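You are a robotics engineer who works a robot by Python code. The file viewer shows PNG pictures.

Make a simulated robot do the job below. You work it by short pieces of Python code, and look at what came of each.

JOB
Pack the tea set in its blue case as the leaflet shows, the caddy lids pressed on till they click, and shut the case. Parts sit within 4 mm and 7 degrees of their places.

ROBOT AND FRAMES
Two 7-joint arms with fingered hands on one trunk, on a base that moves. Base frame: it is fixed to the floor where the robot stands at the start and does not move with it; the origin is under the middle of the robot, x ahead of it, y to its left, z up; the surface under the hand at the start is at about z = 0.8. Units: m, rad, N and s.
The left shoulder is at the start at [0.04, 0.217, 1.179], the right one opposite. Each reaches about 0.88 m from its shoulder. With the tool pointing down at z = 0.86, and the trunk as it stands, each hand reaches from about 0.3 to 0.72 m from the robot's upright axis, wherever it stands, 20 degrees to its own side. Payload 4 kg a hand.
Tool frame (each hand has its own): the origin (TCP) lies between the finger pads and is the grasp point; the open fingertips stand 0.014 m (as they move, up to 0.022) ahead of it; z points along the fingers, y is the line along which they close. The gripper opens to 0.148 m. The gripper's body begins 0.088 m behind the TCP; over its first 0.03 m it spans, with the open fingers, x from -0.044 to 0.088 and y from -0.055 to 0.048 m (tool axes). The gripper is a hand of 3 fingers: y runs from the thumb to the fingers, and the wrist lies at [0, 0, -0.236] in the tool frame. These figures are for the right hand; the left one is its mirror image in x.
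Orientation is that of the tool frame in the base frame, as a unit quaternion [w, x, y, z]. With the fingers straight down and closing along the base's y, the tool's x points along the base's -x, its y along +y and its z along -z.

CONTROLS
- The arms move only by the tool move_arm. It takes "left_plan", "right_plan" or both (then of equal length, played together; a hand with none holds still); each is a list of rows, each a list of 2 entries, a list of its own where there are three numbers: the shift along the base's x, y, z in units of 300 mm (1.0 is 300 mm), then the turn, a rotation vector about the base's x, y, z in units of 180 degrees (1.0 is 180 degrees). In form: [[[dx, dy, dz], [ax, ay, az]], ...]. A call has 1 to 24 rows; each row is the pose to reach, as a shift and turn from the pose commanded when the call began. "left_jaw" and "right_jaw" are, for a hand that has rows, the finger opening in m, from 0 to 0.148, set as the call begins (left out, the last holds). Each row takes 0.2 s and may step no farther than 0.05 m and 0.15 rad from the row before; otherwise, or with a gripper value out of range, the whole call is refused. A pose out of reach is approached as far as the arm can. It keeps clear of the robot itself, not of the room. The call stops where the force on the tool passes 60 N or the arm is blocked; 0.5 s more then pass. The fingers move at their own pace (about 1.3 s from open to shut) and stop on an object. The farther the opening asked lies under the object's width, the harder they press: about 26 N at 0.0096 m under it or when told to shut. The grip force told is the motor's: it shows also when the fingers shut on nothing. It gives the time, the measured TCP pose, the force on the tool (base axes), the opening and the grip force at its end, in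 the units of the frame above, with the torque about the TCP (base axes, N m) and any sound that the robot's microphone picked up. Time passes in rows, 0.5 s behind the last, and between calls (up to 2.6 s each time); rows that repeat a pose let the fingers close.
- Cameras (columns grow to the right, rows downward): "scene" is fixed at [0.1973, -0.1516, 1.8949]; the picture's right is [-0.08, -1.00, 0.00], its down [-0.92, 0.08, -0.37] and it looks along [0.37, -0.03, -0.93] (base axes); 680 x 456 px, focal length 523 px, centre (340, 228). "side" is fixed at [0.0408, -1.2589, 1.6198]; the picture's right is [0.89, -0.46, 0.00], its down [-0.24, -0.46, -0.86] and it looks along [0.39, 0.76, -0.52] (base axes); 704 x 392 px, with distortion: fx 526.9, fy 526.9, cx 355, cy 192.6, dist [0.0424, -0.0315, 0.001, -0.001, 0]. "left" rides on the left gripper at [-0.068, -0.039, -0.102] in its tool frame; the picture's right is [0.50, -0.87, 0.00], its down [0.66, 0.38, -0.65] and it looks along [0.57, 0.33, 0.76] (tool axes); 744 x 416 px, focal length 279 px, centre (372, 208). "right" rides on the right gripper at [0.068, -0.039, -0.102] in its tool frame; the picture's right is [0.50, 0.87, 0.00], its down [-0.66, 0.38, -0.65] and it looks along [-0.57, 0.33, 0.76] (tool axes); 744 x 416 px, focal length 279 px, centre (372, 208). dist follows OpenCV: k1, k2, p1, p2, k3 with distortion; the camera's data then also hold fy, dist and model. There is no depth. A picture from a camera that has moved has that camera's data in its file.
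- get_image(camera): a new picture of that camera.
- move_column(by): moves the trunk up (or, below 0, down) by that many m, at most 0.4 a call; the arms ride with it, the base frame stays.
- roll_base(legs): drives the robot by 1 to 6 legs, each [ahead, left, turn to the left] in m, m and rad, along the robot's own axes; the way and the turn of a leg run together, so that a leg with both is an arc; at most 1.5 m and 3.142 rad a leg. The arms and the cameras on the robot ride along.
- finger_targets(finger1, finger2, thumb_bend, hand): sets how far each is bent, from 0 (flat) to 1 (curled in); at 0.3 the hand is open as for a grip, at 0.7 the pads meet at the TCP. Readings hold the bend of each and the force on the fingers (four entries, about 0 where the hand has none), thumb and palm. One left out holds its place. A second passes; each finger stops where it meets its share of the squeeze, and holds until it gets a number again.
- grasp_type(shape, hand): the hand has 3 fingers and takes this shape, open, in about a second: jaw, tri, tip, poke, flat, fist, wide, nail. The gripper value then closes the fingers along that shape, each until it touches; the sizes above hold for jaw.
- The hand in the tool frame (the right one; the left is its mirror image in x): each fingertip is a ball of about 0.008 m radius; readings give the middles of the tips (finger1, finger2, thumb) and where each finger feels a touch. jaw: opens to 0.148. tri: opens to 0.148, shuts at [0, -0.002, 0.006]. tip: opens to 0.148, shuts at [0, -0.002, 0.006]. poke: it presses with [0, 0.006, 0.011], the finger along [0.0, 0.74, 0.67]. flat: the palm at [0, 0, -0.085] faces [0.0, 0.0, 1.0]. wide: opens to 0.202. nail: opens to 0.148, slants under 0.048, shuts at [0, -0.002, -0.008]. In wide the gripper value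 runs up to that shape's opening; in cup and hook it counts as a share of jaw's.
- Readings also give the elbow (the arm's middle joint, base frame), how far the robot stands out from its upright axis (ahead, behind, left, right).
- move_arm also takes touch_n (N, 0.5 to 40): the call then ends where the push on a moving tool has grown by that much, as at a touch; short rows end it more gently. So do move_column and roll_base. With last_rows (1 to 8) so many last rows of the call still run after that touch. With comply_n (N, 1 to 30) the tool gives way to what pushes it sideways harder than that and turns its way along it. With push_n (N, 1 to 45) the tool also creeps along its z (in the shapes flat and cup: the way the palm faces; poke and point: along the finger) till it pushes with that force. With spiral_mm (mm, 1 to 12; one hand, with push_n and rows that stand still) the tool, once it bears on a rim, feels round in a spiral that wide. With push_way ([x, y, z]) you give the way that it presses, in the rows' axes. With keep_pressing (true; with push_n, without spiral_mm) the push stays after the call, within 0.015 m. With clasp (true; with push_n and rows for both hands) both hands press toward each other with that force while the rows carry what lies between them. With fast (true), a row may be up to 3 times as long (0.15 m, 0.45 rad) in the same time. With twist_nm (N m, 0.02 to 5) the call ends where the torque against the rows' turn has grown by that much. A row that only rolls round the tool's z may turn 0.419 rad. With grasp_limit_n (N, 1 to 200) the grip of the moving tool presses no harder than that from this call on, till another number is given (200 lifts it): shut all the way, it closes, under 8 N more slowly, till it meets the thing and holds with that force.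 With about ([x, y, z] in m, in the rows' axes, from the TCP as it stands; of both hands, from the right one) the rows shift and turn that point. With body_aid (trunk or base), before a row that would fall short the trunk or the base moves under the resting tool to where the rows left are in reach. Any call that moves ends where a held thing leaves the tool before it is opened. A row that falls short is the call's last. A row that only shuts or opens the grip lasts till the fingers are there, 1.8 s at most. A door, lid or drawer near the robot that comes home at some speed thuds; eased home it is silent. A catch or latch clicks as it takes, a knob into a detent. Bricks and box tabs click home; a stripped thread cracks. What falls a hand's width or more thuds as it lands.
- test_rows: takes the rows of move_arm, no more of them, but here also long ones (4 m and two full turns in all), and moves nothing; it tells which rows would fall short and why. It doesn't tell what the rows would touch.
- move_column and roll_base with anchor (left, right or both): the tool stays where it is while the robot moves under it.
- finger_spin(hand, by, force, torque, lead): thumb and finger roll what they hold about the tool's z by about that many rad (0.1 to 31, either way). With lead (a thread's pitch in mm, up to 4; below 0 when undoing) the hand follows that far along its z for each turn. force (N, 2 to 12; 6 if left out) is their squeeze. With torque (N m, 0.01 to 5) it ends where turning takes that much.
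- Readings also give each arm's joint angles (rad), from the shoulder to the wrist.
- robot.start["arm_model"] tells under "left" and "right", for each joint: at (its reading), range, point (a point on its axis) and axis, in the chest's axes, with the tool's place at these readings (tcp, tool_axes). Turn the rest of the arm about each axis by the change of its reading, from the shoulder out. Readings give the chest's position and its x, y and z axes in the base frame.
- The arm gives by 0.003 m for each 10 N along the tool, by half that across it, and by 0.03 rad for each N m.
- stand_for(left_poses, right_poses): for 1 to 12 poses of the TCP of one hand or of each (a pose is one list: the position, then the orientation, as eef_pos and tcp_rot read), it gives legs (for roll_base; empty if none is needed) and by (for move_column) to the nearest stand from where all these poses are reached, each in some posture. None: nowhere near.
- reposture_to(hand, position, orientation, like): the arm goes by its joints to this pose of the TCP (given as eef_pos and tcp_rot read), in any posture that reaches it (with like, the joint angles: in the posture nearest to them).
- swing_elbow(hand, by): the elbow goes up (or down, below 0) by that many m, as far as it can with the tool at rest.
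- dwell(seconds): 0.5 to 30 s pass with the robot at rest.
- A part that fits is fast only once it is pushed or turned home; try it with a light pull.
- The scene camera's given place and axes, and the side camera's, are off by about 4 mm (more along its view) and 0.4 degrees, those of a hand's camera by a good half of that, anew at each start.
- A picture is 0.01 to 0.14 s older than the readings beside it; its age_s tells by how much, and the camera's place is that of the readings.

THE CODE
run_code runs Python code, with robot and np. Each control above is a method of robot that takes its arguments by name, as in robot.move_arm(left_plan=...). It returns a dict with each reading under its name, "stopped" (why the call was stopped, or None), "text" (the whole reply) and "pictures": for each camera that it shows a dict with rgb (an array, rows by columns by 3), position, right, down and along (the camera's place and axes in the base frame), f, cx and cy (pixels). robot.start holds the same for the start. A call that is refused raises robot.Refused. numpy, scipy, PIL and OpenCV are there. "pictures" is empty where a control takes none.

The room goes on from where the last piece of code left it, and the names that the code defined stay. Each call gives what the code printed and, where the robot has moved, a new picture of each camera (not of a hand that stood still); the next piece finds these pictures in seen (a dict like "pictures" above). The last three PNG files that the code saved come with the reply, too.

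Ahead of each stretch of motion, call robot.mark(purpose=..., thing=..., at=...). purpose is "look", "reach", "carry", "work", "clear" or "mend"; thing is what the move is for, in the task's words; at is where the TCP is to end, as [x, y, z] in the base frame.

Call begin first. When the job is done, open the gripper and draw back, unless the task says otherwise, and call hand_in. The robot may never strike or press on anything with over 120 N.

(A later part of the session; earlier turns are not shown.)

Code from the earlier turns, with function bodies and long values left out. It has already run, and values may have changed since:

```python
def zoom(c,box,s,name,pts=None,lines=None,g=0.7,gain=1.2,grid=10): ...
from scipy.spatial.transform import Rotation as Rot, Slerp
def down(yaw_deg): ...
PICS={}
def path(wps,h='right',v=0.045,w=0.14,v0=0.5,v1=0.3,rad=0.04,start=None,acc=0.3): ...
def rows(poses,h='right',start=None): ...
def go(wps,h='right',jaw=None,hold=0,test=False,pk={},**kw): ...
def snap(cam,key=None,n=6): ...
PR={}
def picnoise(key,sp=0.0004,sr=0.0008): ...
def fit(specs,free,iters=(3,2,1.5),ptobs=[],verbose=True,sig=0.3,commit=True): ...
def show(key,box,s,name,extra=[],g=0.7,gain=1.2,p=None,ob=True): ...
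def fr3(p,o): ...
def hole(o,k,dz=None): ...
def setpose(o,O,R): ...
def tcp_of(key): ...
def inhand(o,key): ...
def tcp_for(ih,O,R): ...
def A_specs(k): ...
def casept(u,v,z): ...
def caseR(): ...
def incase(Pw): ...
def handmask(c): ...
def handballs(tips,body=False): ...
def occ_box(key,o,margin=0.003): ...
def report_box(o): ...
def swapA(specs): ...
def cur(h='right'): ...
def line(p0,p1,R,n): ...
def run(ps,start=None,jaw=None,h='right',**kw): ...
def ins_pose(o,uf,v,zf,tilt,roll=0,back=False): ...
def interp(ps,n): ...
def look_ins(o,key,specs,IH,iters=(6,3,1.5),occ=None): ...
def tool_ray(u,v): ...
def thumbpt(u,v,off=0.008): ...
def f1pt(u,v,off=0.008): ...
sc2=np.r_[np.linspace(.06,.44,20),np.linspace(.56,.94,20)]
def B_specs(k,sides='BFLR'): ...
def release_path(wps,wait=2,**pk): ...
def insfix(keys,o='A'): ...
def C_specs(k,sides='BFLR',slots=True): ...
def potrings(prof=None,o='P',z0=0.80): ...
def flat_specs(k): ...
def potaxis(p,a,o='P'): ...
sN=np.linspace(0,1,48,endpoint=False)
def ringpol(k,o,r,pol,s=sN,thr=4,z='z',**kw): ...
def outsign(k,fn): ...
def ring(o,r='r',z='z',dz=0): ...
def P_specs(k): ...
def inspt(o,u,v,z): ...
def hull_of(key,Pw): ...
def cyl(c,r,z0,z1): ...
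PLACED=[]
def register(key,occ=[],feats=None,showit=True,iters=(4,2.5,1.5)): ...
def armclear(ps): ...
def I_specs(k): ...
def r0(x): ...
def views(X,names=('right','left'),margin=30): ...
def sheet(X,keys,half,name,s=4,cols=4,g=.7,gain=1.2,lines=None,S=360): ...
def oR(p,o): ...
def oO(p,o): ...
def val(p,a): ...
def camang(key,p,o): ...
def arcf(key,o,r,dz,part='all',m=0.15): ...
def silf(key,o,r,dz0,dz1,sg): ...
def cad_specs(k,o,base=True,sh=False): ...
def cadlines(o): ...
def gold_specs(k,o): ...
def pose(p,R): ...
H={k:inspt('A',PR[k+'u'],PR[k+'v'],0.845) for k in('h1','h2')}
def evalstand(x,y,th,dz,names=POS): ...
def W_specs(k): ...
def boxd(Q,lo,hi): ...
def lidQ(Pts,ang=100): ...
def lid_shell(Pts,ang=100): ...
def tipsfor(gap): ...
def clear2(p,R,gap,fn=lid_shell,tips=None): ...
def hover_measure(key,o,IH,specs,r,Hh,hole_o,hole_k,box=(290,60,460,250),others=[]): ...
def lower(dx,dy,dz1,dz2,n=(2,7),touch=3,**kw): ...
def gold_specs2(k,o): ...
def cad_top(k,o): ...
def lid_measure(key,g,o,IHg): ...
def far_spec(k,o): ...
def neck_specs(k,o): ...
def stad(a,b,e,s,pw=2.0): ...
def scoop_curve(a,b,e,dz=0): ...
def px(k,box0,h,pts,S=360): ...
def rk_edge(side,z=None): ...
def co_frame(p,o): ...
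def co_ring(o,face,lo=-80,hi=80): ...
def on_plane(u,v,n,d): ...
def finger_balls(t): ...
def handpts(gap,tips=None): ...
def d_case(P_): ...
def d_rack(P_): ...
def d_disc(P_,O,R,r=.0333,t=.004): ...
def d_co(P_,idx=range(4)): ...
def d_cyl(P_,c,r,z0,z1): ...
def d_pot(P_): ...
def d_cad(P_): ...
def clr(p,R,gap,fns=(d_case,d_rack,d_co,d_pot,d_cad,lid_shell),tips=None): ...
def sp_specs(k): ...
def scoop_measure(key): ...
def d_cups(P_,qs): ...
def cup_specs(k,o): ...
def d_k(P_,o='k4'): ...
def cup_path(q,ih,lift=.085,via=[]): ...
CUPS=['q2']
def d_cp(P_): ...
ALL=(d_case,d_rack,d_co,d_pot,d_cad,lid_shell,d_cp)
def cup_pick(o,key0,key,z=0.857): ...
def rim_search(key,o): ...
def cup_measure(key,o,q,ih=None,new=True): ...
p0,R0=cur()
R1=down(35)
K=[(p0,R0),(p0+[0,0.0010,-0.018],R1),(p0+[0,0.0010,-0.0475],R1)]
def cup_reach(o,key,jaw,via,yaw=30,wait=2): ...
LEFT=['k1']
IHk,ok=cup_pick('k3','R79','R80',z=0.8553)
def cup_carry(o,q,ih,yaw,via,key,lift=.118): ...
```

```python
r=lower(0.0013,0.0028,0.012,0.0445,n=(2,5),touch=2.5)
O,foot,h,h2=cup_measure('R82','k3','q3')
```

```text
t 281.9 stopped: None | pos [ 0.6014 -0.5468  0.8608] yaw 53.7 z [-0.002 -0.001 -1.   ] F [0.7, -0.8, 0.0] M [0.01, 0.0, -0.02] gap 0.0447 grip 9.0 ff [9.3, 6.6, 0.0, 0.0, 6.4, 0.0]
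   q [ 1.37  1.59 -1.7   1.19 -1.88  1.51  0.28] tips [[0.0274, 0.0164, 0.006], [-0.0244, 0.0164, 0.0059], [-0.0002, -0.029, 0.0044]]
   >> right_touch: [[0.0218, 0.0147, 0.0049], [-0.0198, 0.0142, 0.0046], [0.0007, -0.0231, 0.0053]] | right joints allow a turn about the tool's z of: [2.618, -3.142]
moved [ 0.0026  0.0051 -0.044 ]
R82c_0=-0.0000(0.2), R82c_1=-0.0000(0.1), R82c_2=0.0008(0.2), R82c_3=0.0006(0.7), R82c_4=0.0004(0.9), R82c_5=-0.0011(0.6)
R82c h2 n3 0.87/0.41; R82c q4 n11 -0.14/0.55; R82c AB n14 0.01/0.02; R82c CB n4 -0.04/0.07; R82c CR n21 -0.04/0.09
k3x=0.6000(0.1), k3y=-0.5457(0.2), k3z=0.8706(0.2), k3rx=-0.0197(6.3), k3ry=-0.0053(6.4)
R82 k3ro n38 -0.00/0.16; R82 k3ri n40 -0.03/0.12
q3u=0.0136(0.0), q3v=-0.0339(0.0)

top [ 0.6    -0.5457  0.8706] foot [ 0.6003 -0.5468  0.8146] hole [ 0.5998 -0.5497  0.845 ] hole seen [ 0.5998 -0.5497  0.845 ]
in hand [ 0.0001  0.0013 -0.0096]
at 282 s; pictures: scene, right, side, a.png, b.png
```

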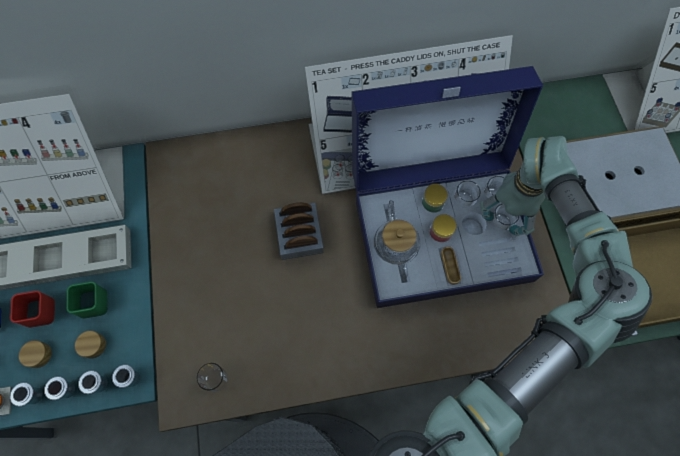

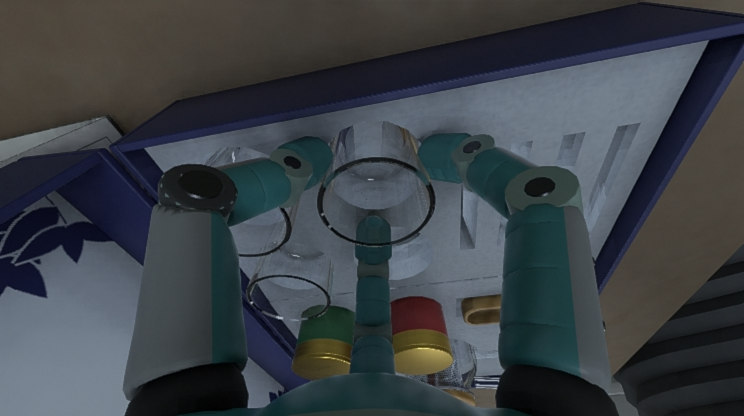

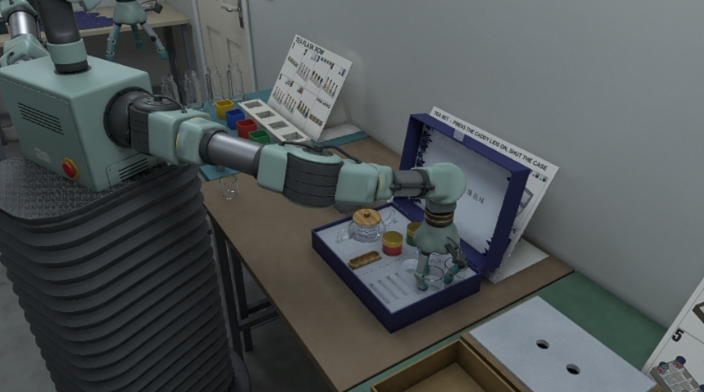

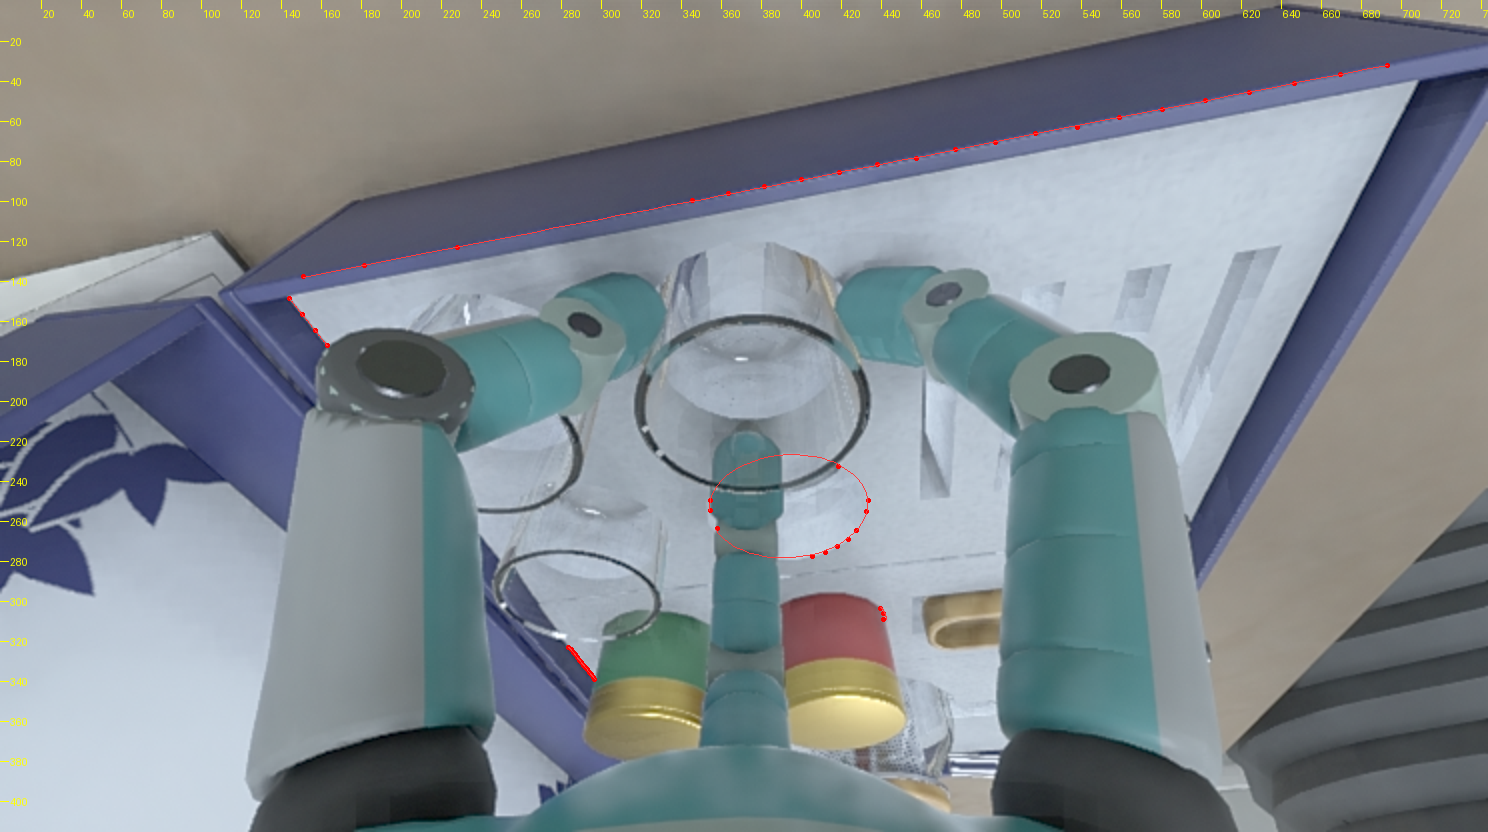

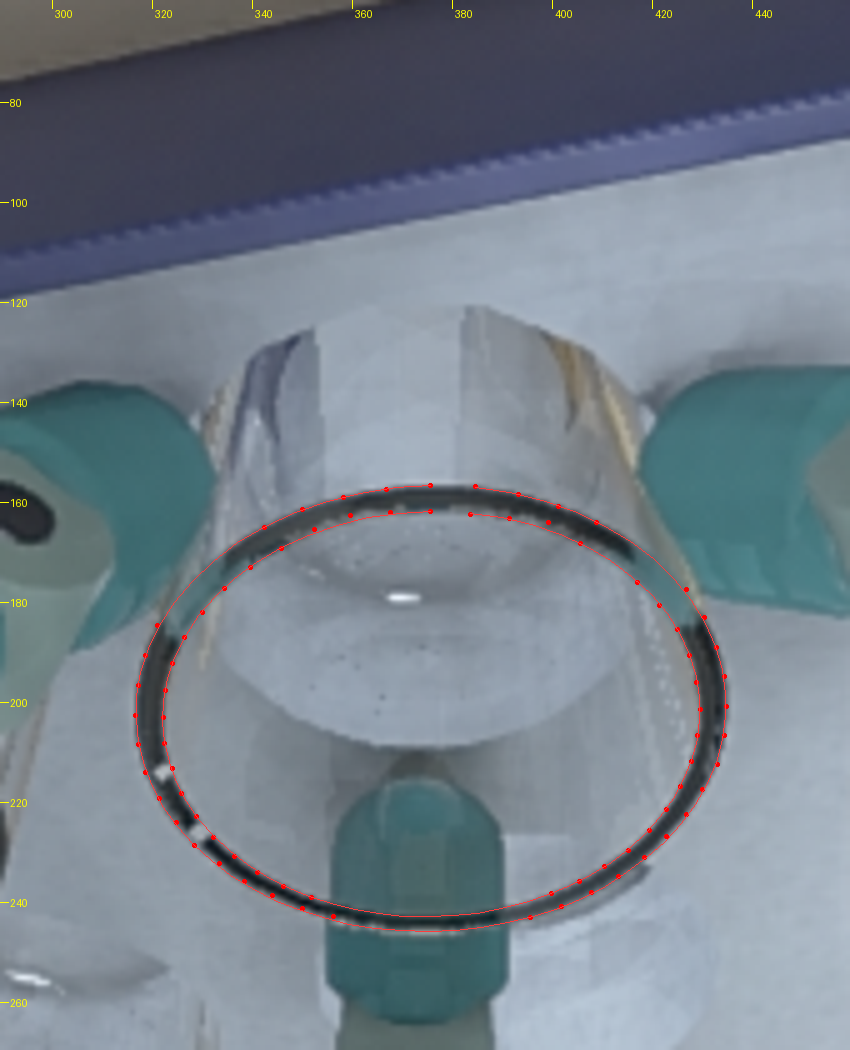

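```python
for k in('R81','R82'):
    for i in range(6): PR[k+'_%d'%i]=0
    register(k,[cyl(oO(PR,'k3')+[0,0,(k=='R81')*.044],.027,.845,.872+(k=='R81')*.044)],feats=['h1','h2','q3','q4','AB','BB','CB','BL','coL','coR'],showit=(k=='R82'),iters=(5,3,1.5))
fit(cup_specs('R82','k3'),['k3'+a for a in('x','y','z','rx','ry')],iters=(4,2,1.2),verbose=2)
OC,RC=fr3(PR,'C'); print(RC.inv().apply(oO(PR,'k3')-OC),PR['q3u'],PR['q3v'])
PICS['R82c']['occ']=[]; PICS['R82c']['mask']=handmask(PICS['R82c'])
fit([('R82c','q3',hole('C','q3'),sc2,dict(thr=1.5,sig=.6))],['q3u','q3v'],iters=(4,2,1.5),verbose=2,commit=False); show('R82c',(290,60,460,270),5,'b.png',g=.5)
```

```text
R81c_0=-0.0005(0.3), R81c_1=-0.0001(0.2), R81c_2=-0.0001(0.3), R81c_3=0.0005(0.7), R81c_4=0.0007(0.8), R81c_5=-0.0011(0.7)
R81c h1 n2 -0.71/0.19; R81c h2 n4 -0.23/0.26; R81c q3 n4 -0.64/0.04; R81c AB n20 0.02/0.02; R81c BB n14 0.12/0.01; R81c CB n9 -0.02/0.08; R81c BL n3 -0.05/0.48; R81c coL n2 -0.34/0.24; R81c coR n30 0.10/0.06
R82c_0=0.0000(0.2), R82c_1=-0.0014(0.1), R82c_2=-0.0012(0.2), R82c_3=0.0008(0.7), R82c_4=0.0006(0.9), R82c_5=-0.0007(0.7)
R82c q3 n2 -0.57/0.17; R82c q4 n11 0.19/0.15; R82c AB n14 0.03/0.02; R82c CB n3 -0.06/0.01; R82c coR n29 0.18/0.14
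k3x=0.5996(0.1), k3y=-0.5481(0.2), k3z=0.8712(0.2), k3rx=-0.0206(6.2), k3ry=-0.0036(6.2)
R82 k3ro n37 -0.01/0.13; R82 k3ri n41 -0.01/0.13
[ 0.0136 -0.0322  0.0262] 0.013559714097930036 -0.03390370709923147
q3u=0.0133(0.3), q3v=-0.0354(0.2)
R82c q3 n29 0.14/0.35
at 282 s; pictures: a.png, b.png
```

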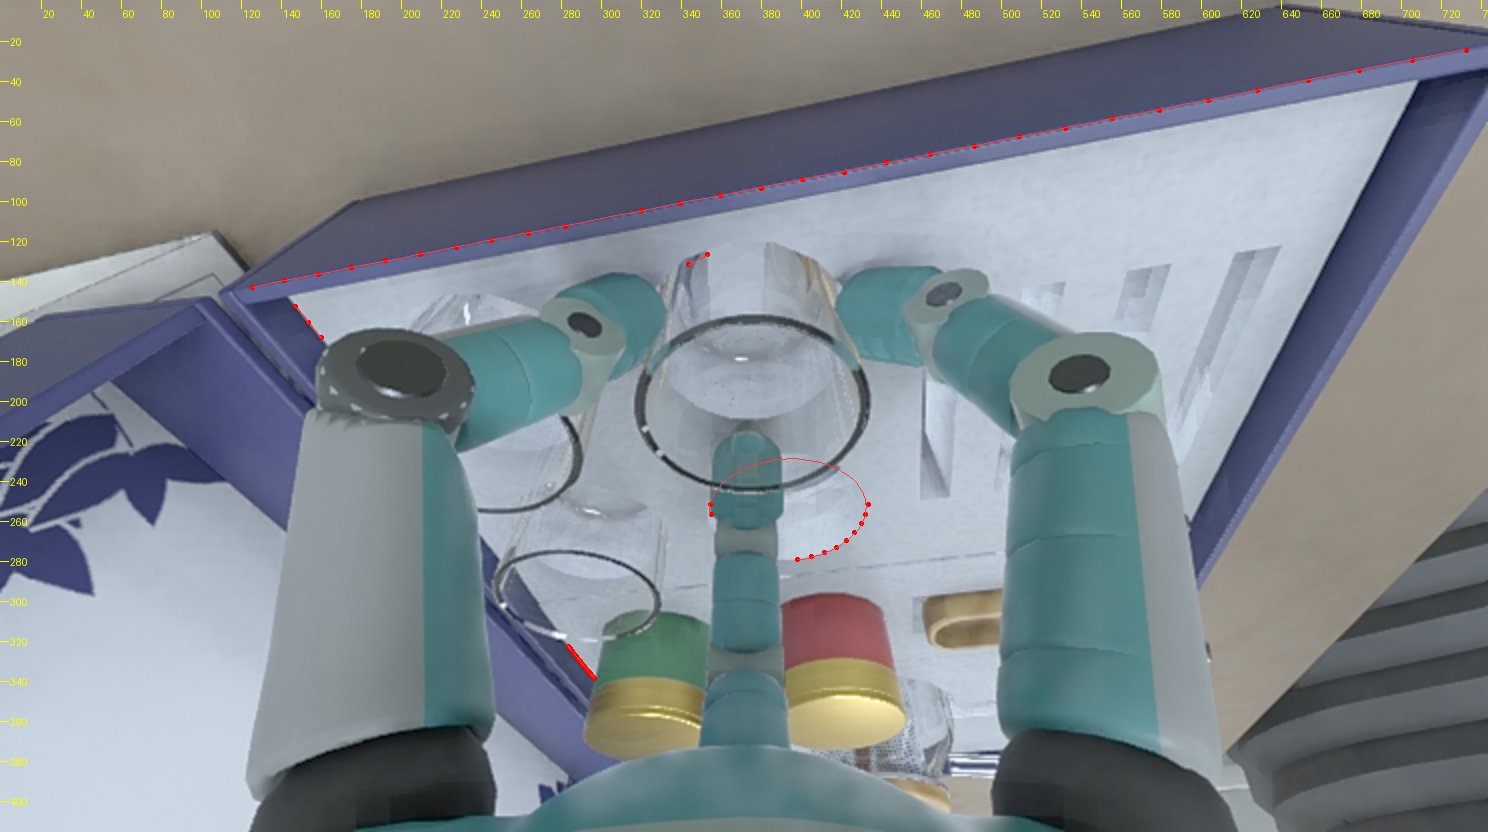

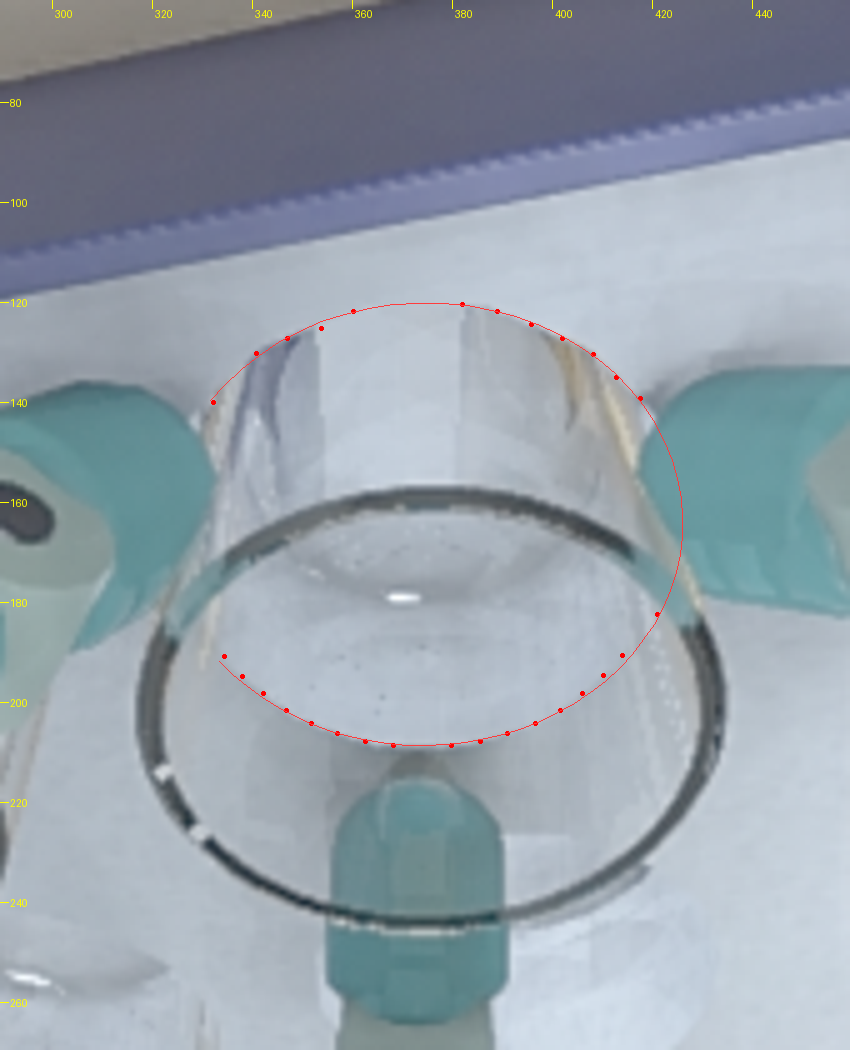

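```python
print(cur())
print(H)
```

```text
(array([ 0.6014, -0.5468,  0.8608]), Rotation.from_matrix(array([[-0.5914, -0.8064, -0.0018],
                            [-0.8064,  0.5914, -0.0009],
                            [ 0.0018,  0.0009, -1.    ]])))
{'h1': array([ 0.6528, -0.4006,  0.845 ]), 'h2': array([ 0.5831, -0.4062,  0.845 ]), 'q1': array([ 0.6677, -0.5442,  0.845 ]), 'q2': array([ 0.6622, -0.4765,  0.845 ]), 'q3': array([ 0.5998, -0.5497,  0.845 ]), 'q4': array([ 0.5942, -0.4819,  0.845 ])}
at 282 s; pictures: none, as the robot has not moved
```

```python
print({k:round(PR[k],4) for k in ('q3r','q4r','kro','kri')})
robot.mark(purpose='carry',thing='cup',at=[0.6014,-0.5488,0.860])
lower(0,-0.0018,0.0004,0.0008,(1,1),touch=2.5)
c=snap('right','R83',4); zoom(c,(250,40,520,290),4,'c.png',grid=20)
```

```text
{'q3r': np.float64(0.026), 'q4r': np.float64(0.026), 'kro': np.float64(0.0259), 'kri': np.float64(0.0237)}
t 282.4 stopped: None | pos [ 0.6004 -0.5474  0.8604] yaw 53.7 z [-0.002 -0.001 -1.   ] F [0.2, -0.2, -0.4] M [0.0, 0.01, 0.0] gap 0.0452 grip 9.0 ff [9.0, 6.5, 0.0, 0.0, 5.7, 0.0]
   q [ 1.37  1.59 -1.7   1.18 -1.88  1.51  0.28] tips [[0.0274, 0.0164, 0.006], [-0.0244, 0.0164, 0.0059], [-0.0002, -0.029, 0.0044]]
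   >> right_touch: [[0.0218, 0.0145, 0.0052], [-0.0201, 0.0144, 0.0048], [0.0016, -0.0234, 0.0051]] | right joints allow a turn about the tool's z of: [2.618, -3.142]
moved [-0.001  -0.0006 -0.0004]
at 282 s; pictures: scene, side, c.png
```

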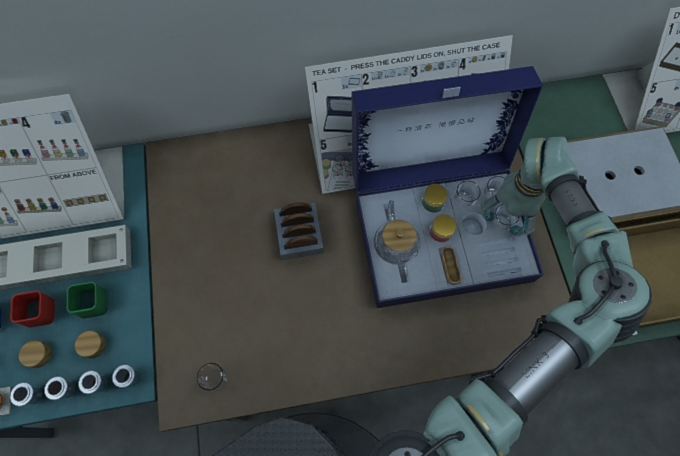

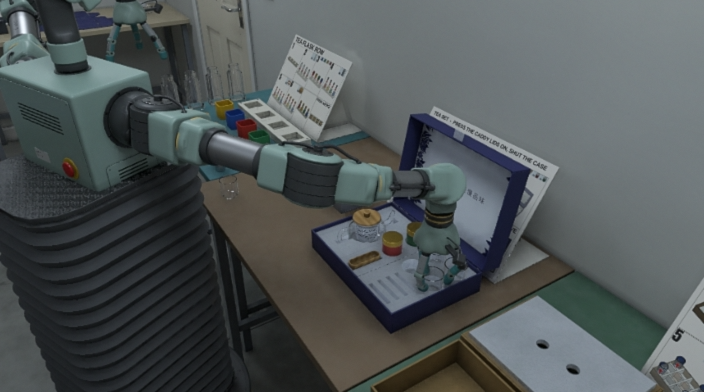

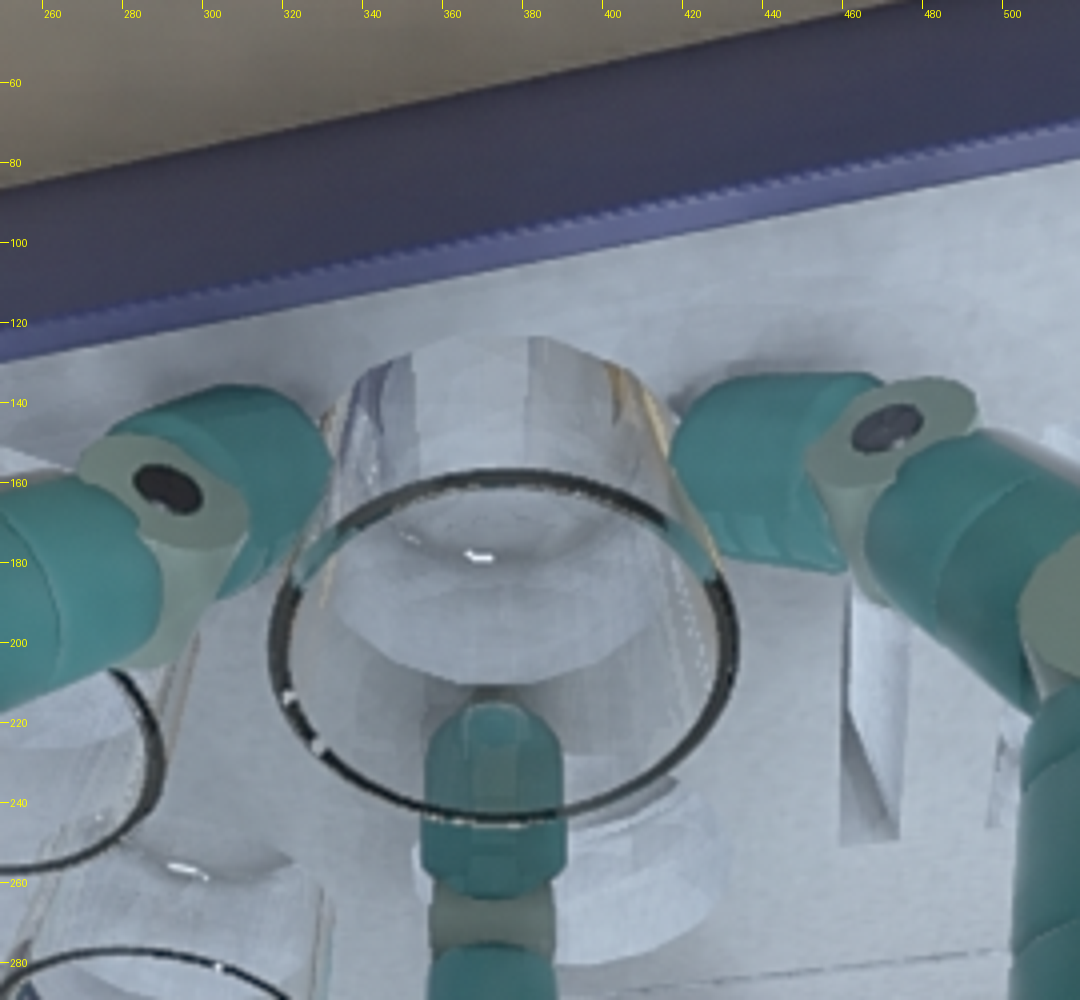

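```python
ok=cup_reach('k1','R84',0.058,[[0.47,-0.26,0.955]])
if ok:
    PLACED.append(cyl(H['q3'],.0265,.845,.872)); CUPS.append('q3'); LEFT=[]
```

```text
[6.0, 6.1, 10.5, 21.5, 52.1, 48.3, 44.1, 48.1, 42.5, 46.5, 52.4, 57.8, 81.2, 94.5, 118.8, 151.2, 182.8, 201.2, 222.9, 246.0, 246.9, 241.0]
t 289.1 stopped: None | pos [0.3232 0.0832 0.8966] yaw 30.1 z [ 0.  0. -1.] F [-0.2, 0.5, 0.6] M [-0.02, 0.04, -0.01] gap 0.0573 grip 0.0 ff [0.0, 0.0, 0.0, 0.0, 0.0, 0.0]
   q [ 1.43  0.34 -1.59  2.15 -2.35  1.93  2.73] tips [[0.0322, 0.0185, 0.0055], [-0.0323, 0.019, 0.0057], [0.0001, -0.0361, 0.0052]]
   >> right joints allow a turn about the tool's z of: [0.698, -6.109]
k1x=0.3231(0.1), k1y=0.0865(0.2)
R84 rim n45 0.04/0.32
k1x=0.3232(0.1), k1y=0.0864(0.1)
R84 k1ro n44 0.09/0.22; R84 k1ri n39 -0.27/0.17
[0.3251 0.0859 0.8962] [0.3226 0.0846 0.8564]
at 289 s; pictures: scene, right, side, a.png, b.png
```

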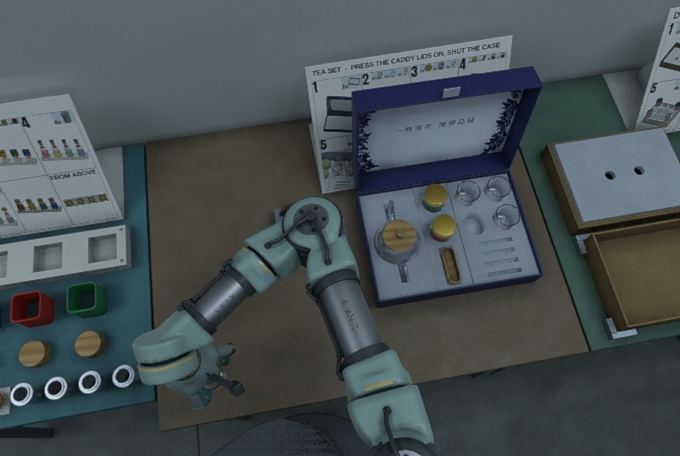

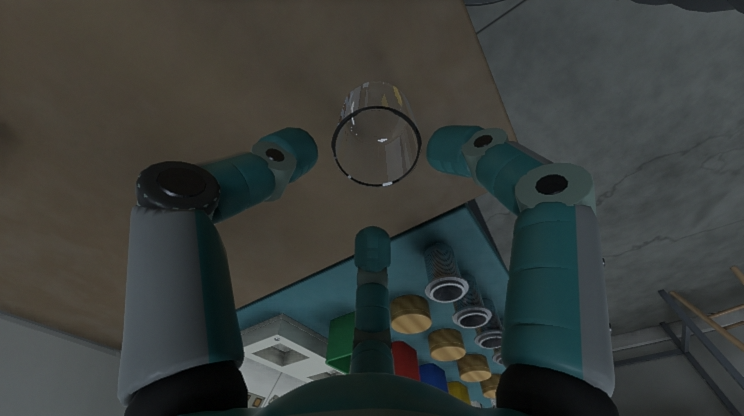

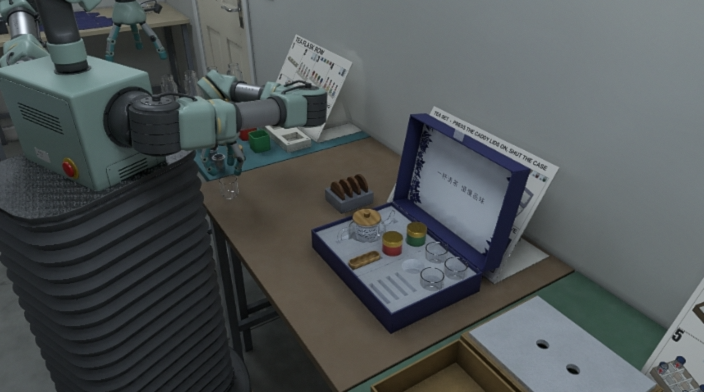

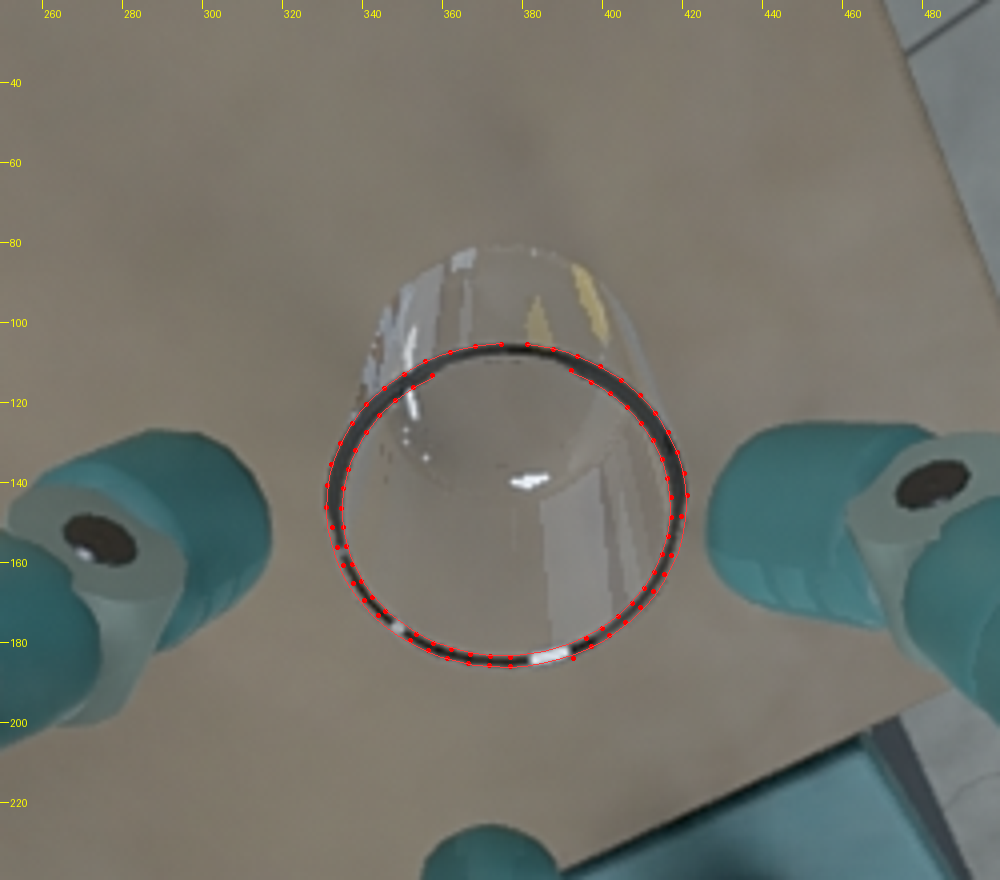

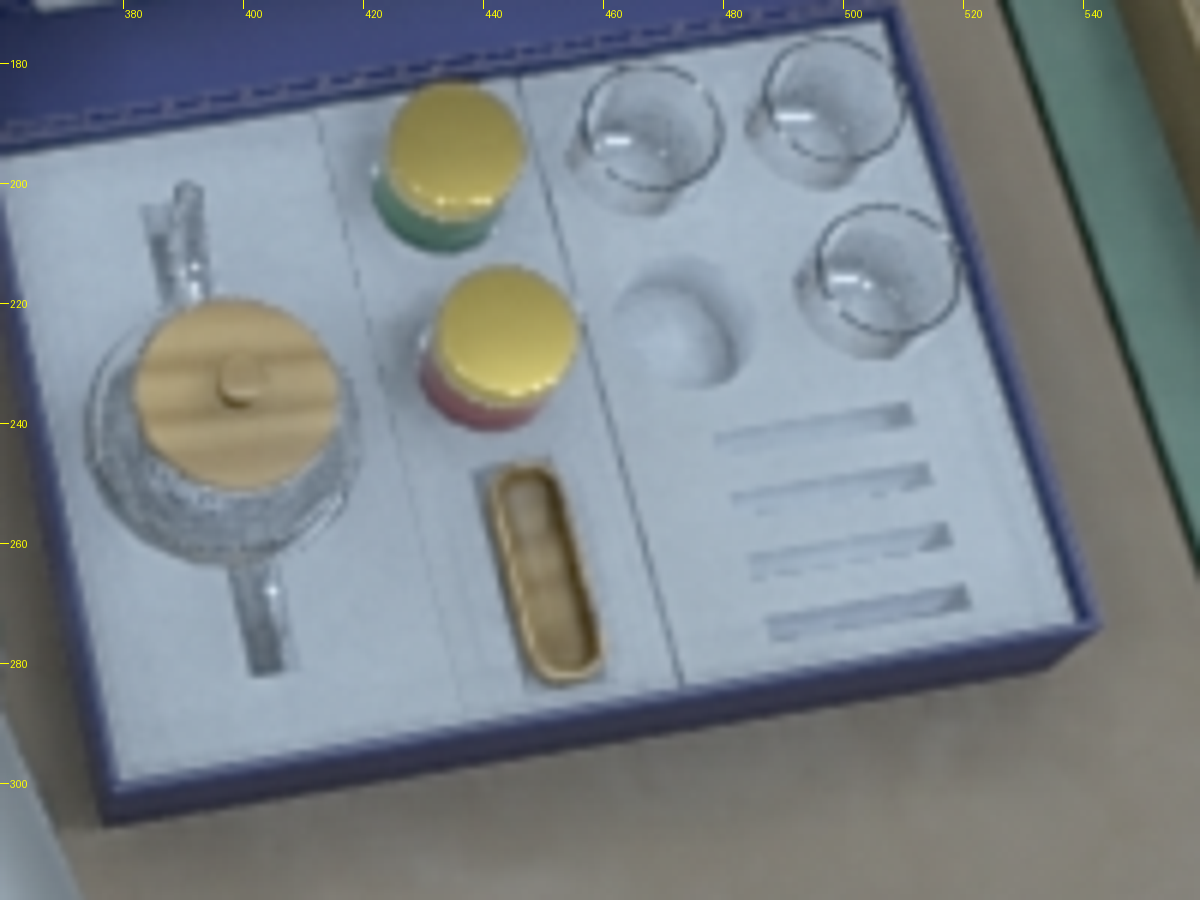

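```python
IHk,ok=cup_pick('k1','R84','R85',z=0.8553)
print(ok)
if ok:
    res=cup_carry('k1','q4',IHk,29,[[0.46,-0.24,0.99]],'R86')
```

```text
t 290.4 stopped: None | pos [0.3209 0.081  0.8545] yaw 30.1 z [ 0.  0. -1.] F [-0.4, -0.5, -1.0] M [-0.01, 0.03, 0.0] gap 0.0672 grip 0.0 ff [0.1, 0.1, 0.1, 0.1, 0.0, 0.0]
   q [ 1.35  0.34 -1.65  2.12 -2.44  1.88  2.74] tips [[0.037, 0.0213, 0.006], [-0.0363, 0.0217, 0.0063], [0.0007, -0.0423, 0.0056]]
   >> right joints allow a turn about the tool's z of: [0.698, -6.283]
t 291.7 stopped: None | pos [0.3204 0.0833 0.8544] yaw 30.1 z [ 0.  0. -1.] F [1.2, -0.5, 0.3] M [-0.03, 0.01, 0.0] gap 0.0448 grip 9.3 ff [6.9, 7.7, 0.0, 0.0, 7.2, 0.1]
   q [ 1.35  0.34 -1.65  2.12 -2.44  1.88  2.74] tips [[0.0268, 0.0153, 0.0068], [-0.0276, 0.0149, 0.0059], [0.0003, -0.0305, 0.0059]]
   >> left_mean force: [0.19, -0.16, -0.09] | right_mean force: [-0.02, 0.35, 0.31] | right_touch: [[0.0209, 0.0128, 0.0066], [-0.023, 0.012, 0.0058], [-0.0012, -0.0249, 0.0069]] | right joints allow a turn about the tool's z of: [0.698, -6.283]
k1x=0.3225(0.1), k1y=0.0848(0.2), k1z=0.8561(0.3), k1rx=-0.0017(7.0), k1ry=0.0095(7.5)
R85 k1ro n34 0.01/0.11; R85 k1ri n33 -0.01/0.11
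[-0.001  -0.0009 -0.0027]
True
20 24.9 [277, 275, 274, 263, 233, 205, 180, 150, 116, 89, 77, 50, 40, 37, 41, 40, 38, 28, 20, 20]
t 297.1 stopped: None | pos [ 0.5935 -0.4815  0.9072] yaw 29.0 z [-0.001  0.002 -1.   ] F [0.3, -0.3, -0.9] M [0.0, 0.01, 0.02] gap 0.0442 grip 9.1 ff [6.9, 8.8, 0.1, 0.1, 8.2, 0.0]
   q [ 1.45  1.62 -1.6   1.47 -2.07  1.71  0.89] tips [[0.0268, 0.0153, 0.0068], [-0.0276, 0.0149, 0.0059], [0.0, -0.0301, 0.0056]]
   >> right_touch: [[0.0211, 0.0133, 0.005], [-0.0224, 0.0127, 0.0063], [-0.0011, -0.0247, 0.0053]] | right joints allow a turn about the tool's z of: [2.094, -3.84]
R86c_0=0.0009(0.3), R86c_1=-0.0001(0.2), R86c_2=-0.0003(0.1), R86c_3=0.0009(0.7), R86c_4=0.0007(0.8), R86c_5=-0.0010(0.7)
R86c h1 n4 -0.17/0.26; R86c q4 n12 -0.41/0.39; R86c AB n17 -0.04/0.03; R86c BB n12 0.12/0.01; R86c BL n12 0.02/0.07; R86c CR n9 1.30/0.02; R86c coL n13 -0.26/0.06; R86c coR n9 -0.11/0.02
k1x=0.5947(0.1), k1y=-0.4802(0.2), k1z=0.9097(0.3), k1rx=-0.0020(7.2), k1ry=0.0137(7.7)
R86 k1ro n35 0.04/0.12; R86 k1ri n37 -0.06/0.11
q4u=0.0135(0.3), q4v=0.0339(0.2)
R86c q4 n16 0.03/0.26
top [ 0.5947 -0.4802  0.9097] foot [ 0.5939 -0.4803  0.8537] hole [ 0.5942 -0.4819  0.845 ] hole seen [ 0.5942 -0.4821  0.845 ]
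in hand [-0.0008  0.0001 -0.0028]
at 297 s; pictures: scene, right, side, a.png, b.png
```

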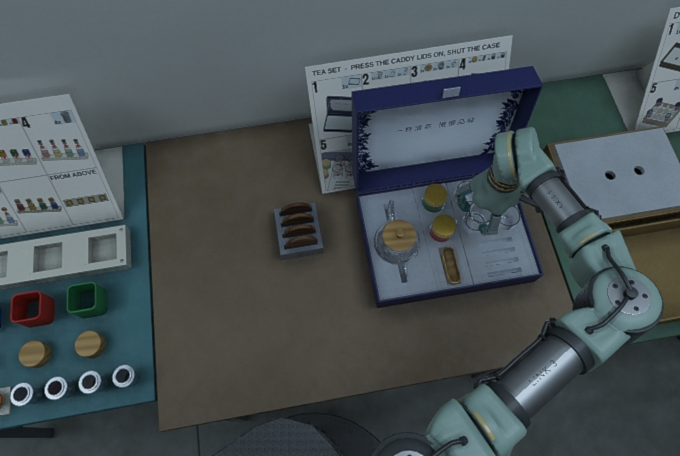

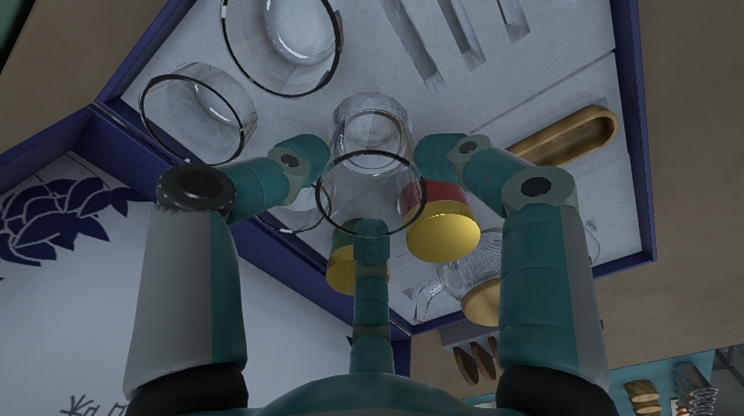

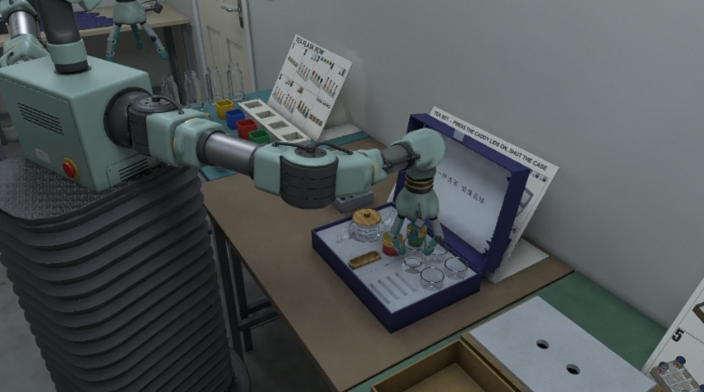

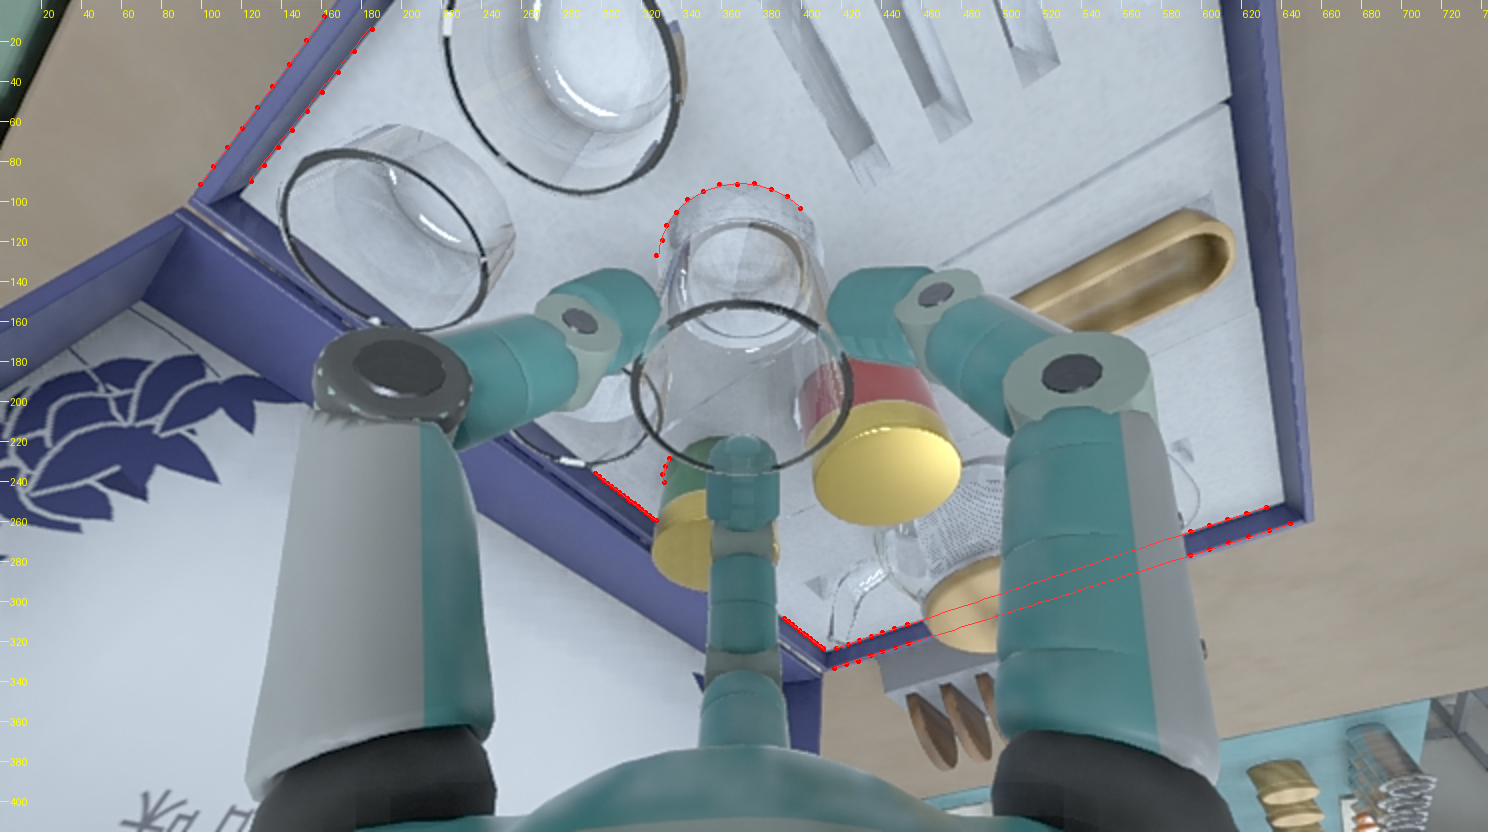

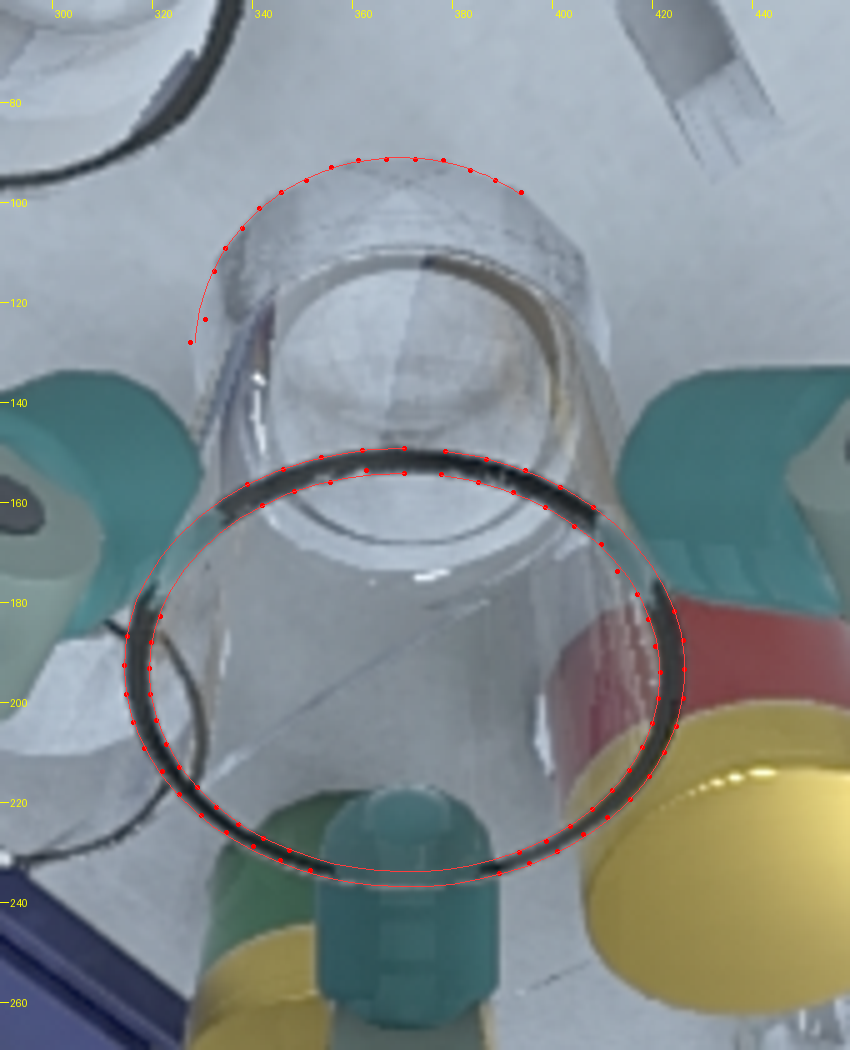

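```python
p0,R0=cur(); print(clr(p0+[0,-.0015,-.040],R0,0.045,ALL),clr(p0+[0,-.0015,-.040],R0,0.056,ALL))
r=lower(0.0,-0.0015,0.007,0.0402,(2,7),touch=2.5)
c=snap('right','R87',6); picnoise('R87'); PICS['R87']['mask']=handmask(c)
pt,Rt=tcp_of('R87'); setpose('k1',pt+Rt.apply([-0.0008,0.0001,-0.0028]),Rot.identity())
register('R87',[cyl(oO(PR,'k1'),.027,.845,.872)],feats=['h1','h2','AB','BB','CB','BL','coL','coR'],showit=False)
fit(cup_specs('R87','k1'),['k1'+a for a in('x','y','z','rx','ry')],iters=(5,3,2,1.2),verbose=2); show('R87',(250,40,520,290),4,'a.png'); print(H['q4'])
```

```text
{'d_case': 63.8, 'd_rack': 284.0, 'd_co': 291.3, 'd_pot': 87.3, 'd_cad': 17.2, 'lid_shell': 82.8, 'd_cp': 2.9} {'d_case': 60.5, 'd_rack': 282.0, 'd_co': 289.3, 'd_pot': 86.2, 'd_cad': 16.2, 'lid_shell': 80.4, 'd_cp': -0.1}
t 299.4 stopped: None | pos [ 0.5931 -0.4839  0.8676] yaw 28.8 z [-0.     0.002 -1.   ] F [0.3, 0.6, 0.0] M [0.02, 0.01, -0.03] gap 0.0442 grip 8.6 ff [6.9, 8.8, 0.0, 0.0, 8.2, 0.0]
   q [ 1.38  1.6  -1.66  1.43 -1.97  1.54  0.94] tips [[0.0268, 0.0153, 0.0068], [-0.0276, 0.0149, 0.0059], [0.0, -0.0301, 0.0056]]
   >> right_touch: [[0.0202, 0.0133, 0.0043], [-0.0232, 0.0132, 0.0061], [-0.0013, -0.0257, 0.0068]] | right joints allow a turn about the tool's z of: [1.92, -3.84]
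moved [-0.0004 -0.0024 -0.0396]
R87c_0=-0.0002(0.3), R87c_1=-0.0002(0.2), R87c_2=0.0006(0.1), R87c_3=0.0010(0.7), R87c_4=0.0003(0.8), R87c_5=-0.0014(0.6)
R87c h1 n2 0.51/0.37; R87c h2 n2 0.79/0.74; R87c AB n12 -0.08/0.02; R87c BB n12 0.13/0.02; R87c BL n11 -0.01/0.04; R87c coL n13 0.08/0.08; R87c coR n10 -0.03/0.11
k1x=0.5951(0.1), k1y=-0.4834(0.2), k1z=0.8690(0.3), k1rx=-0.0016(7.5), k1ry=0.0124(7.7)
R87 k1ro n34 0.04/0.13; R87 k1ri n36 -0.03/0.14
[ 0.5942 -0.4819  0.845 ]
at 299 s; pictures: scene, right, side, a.png
```

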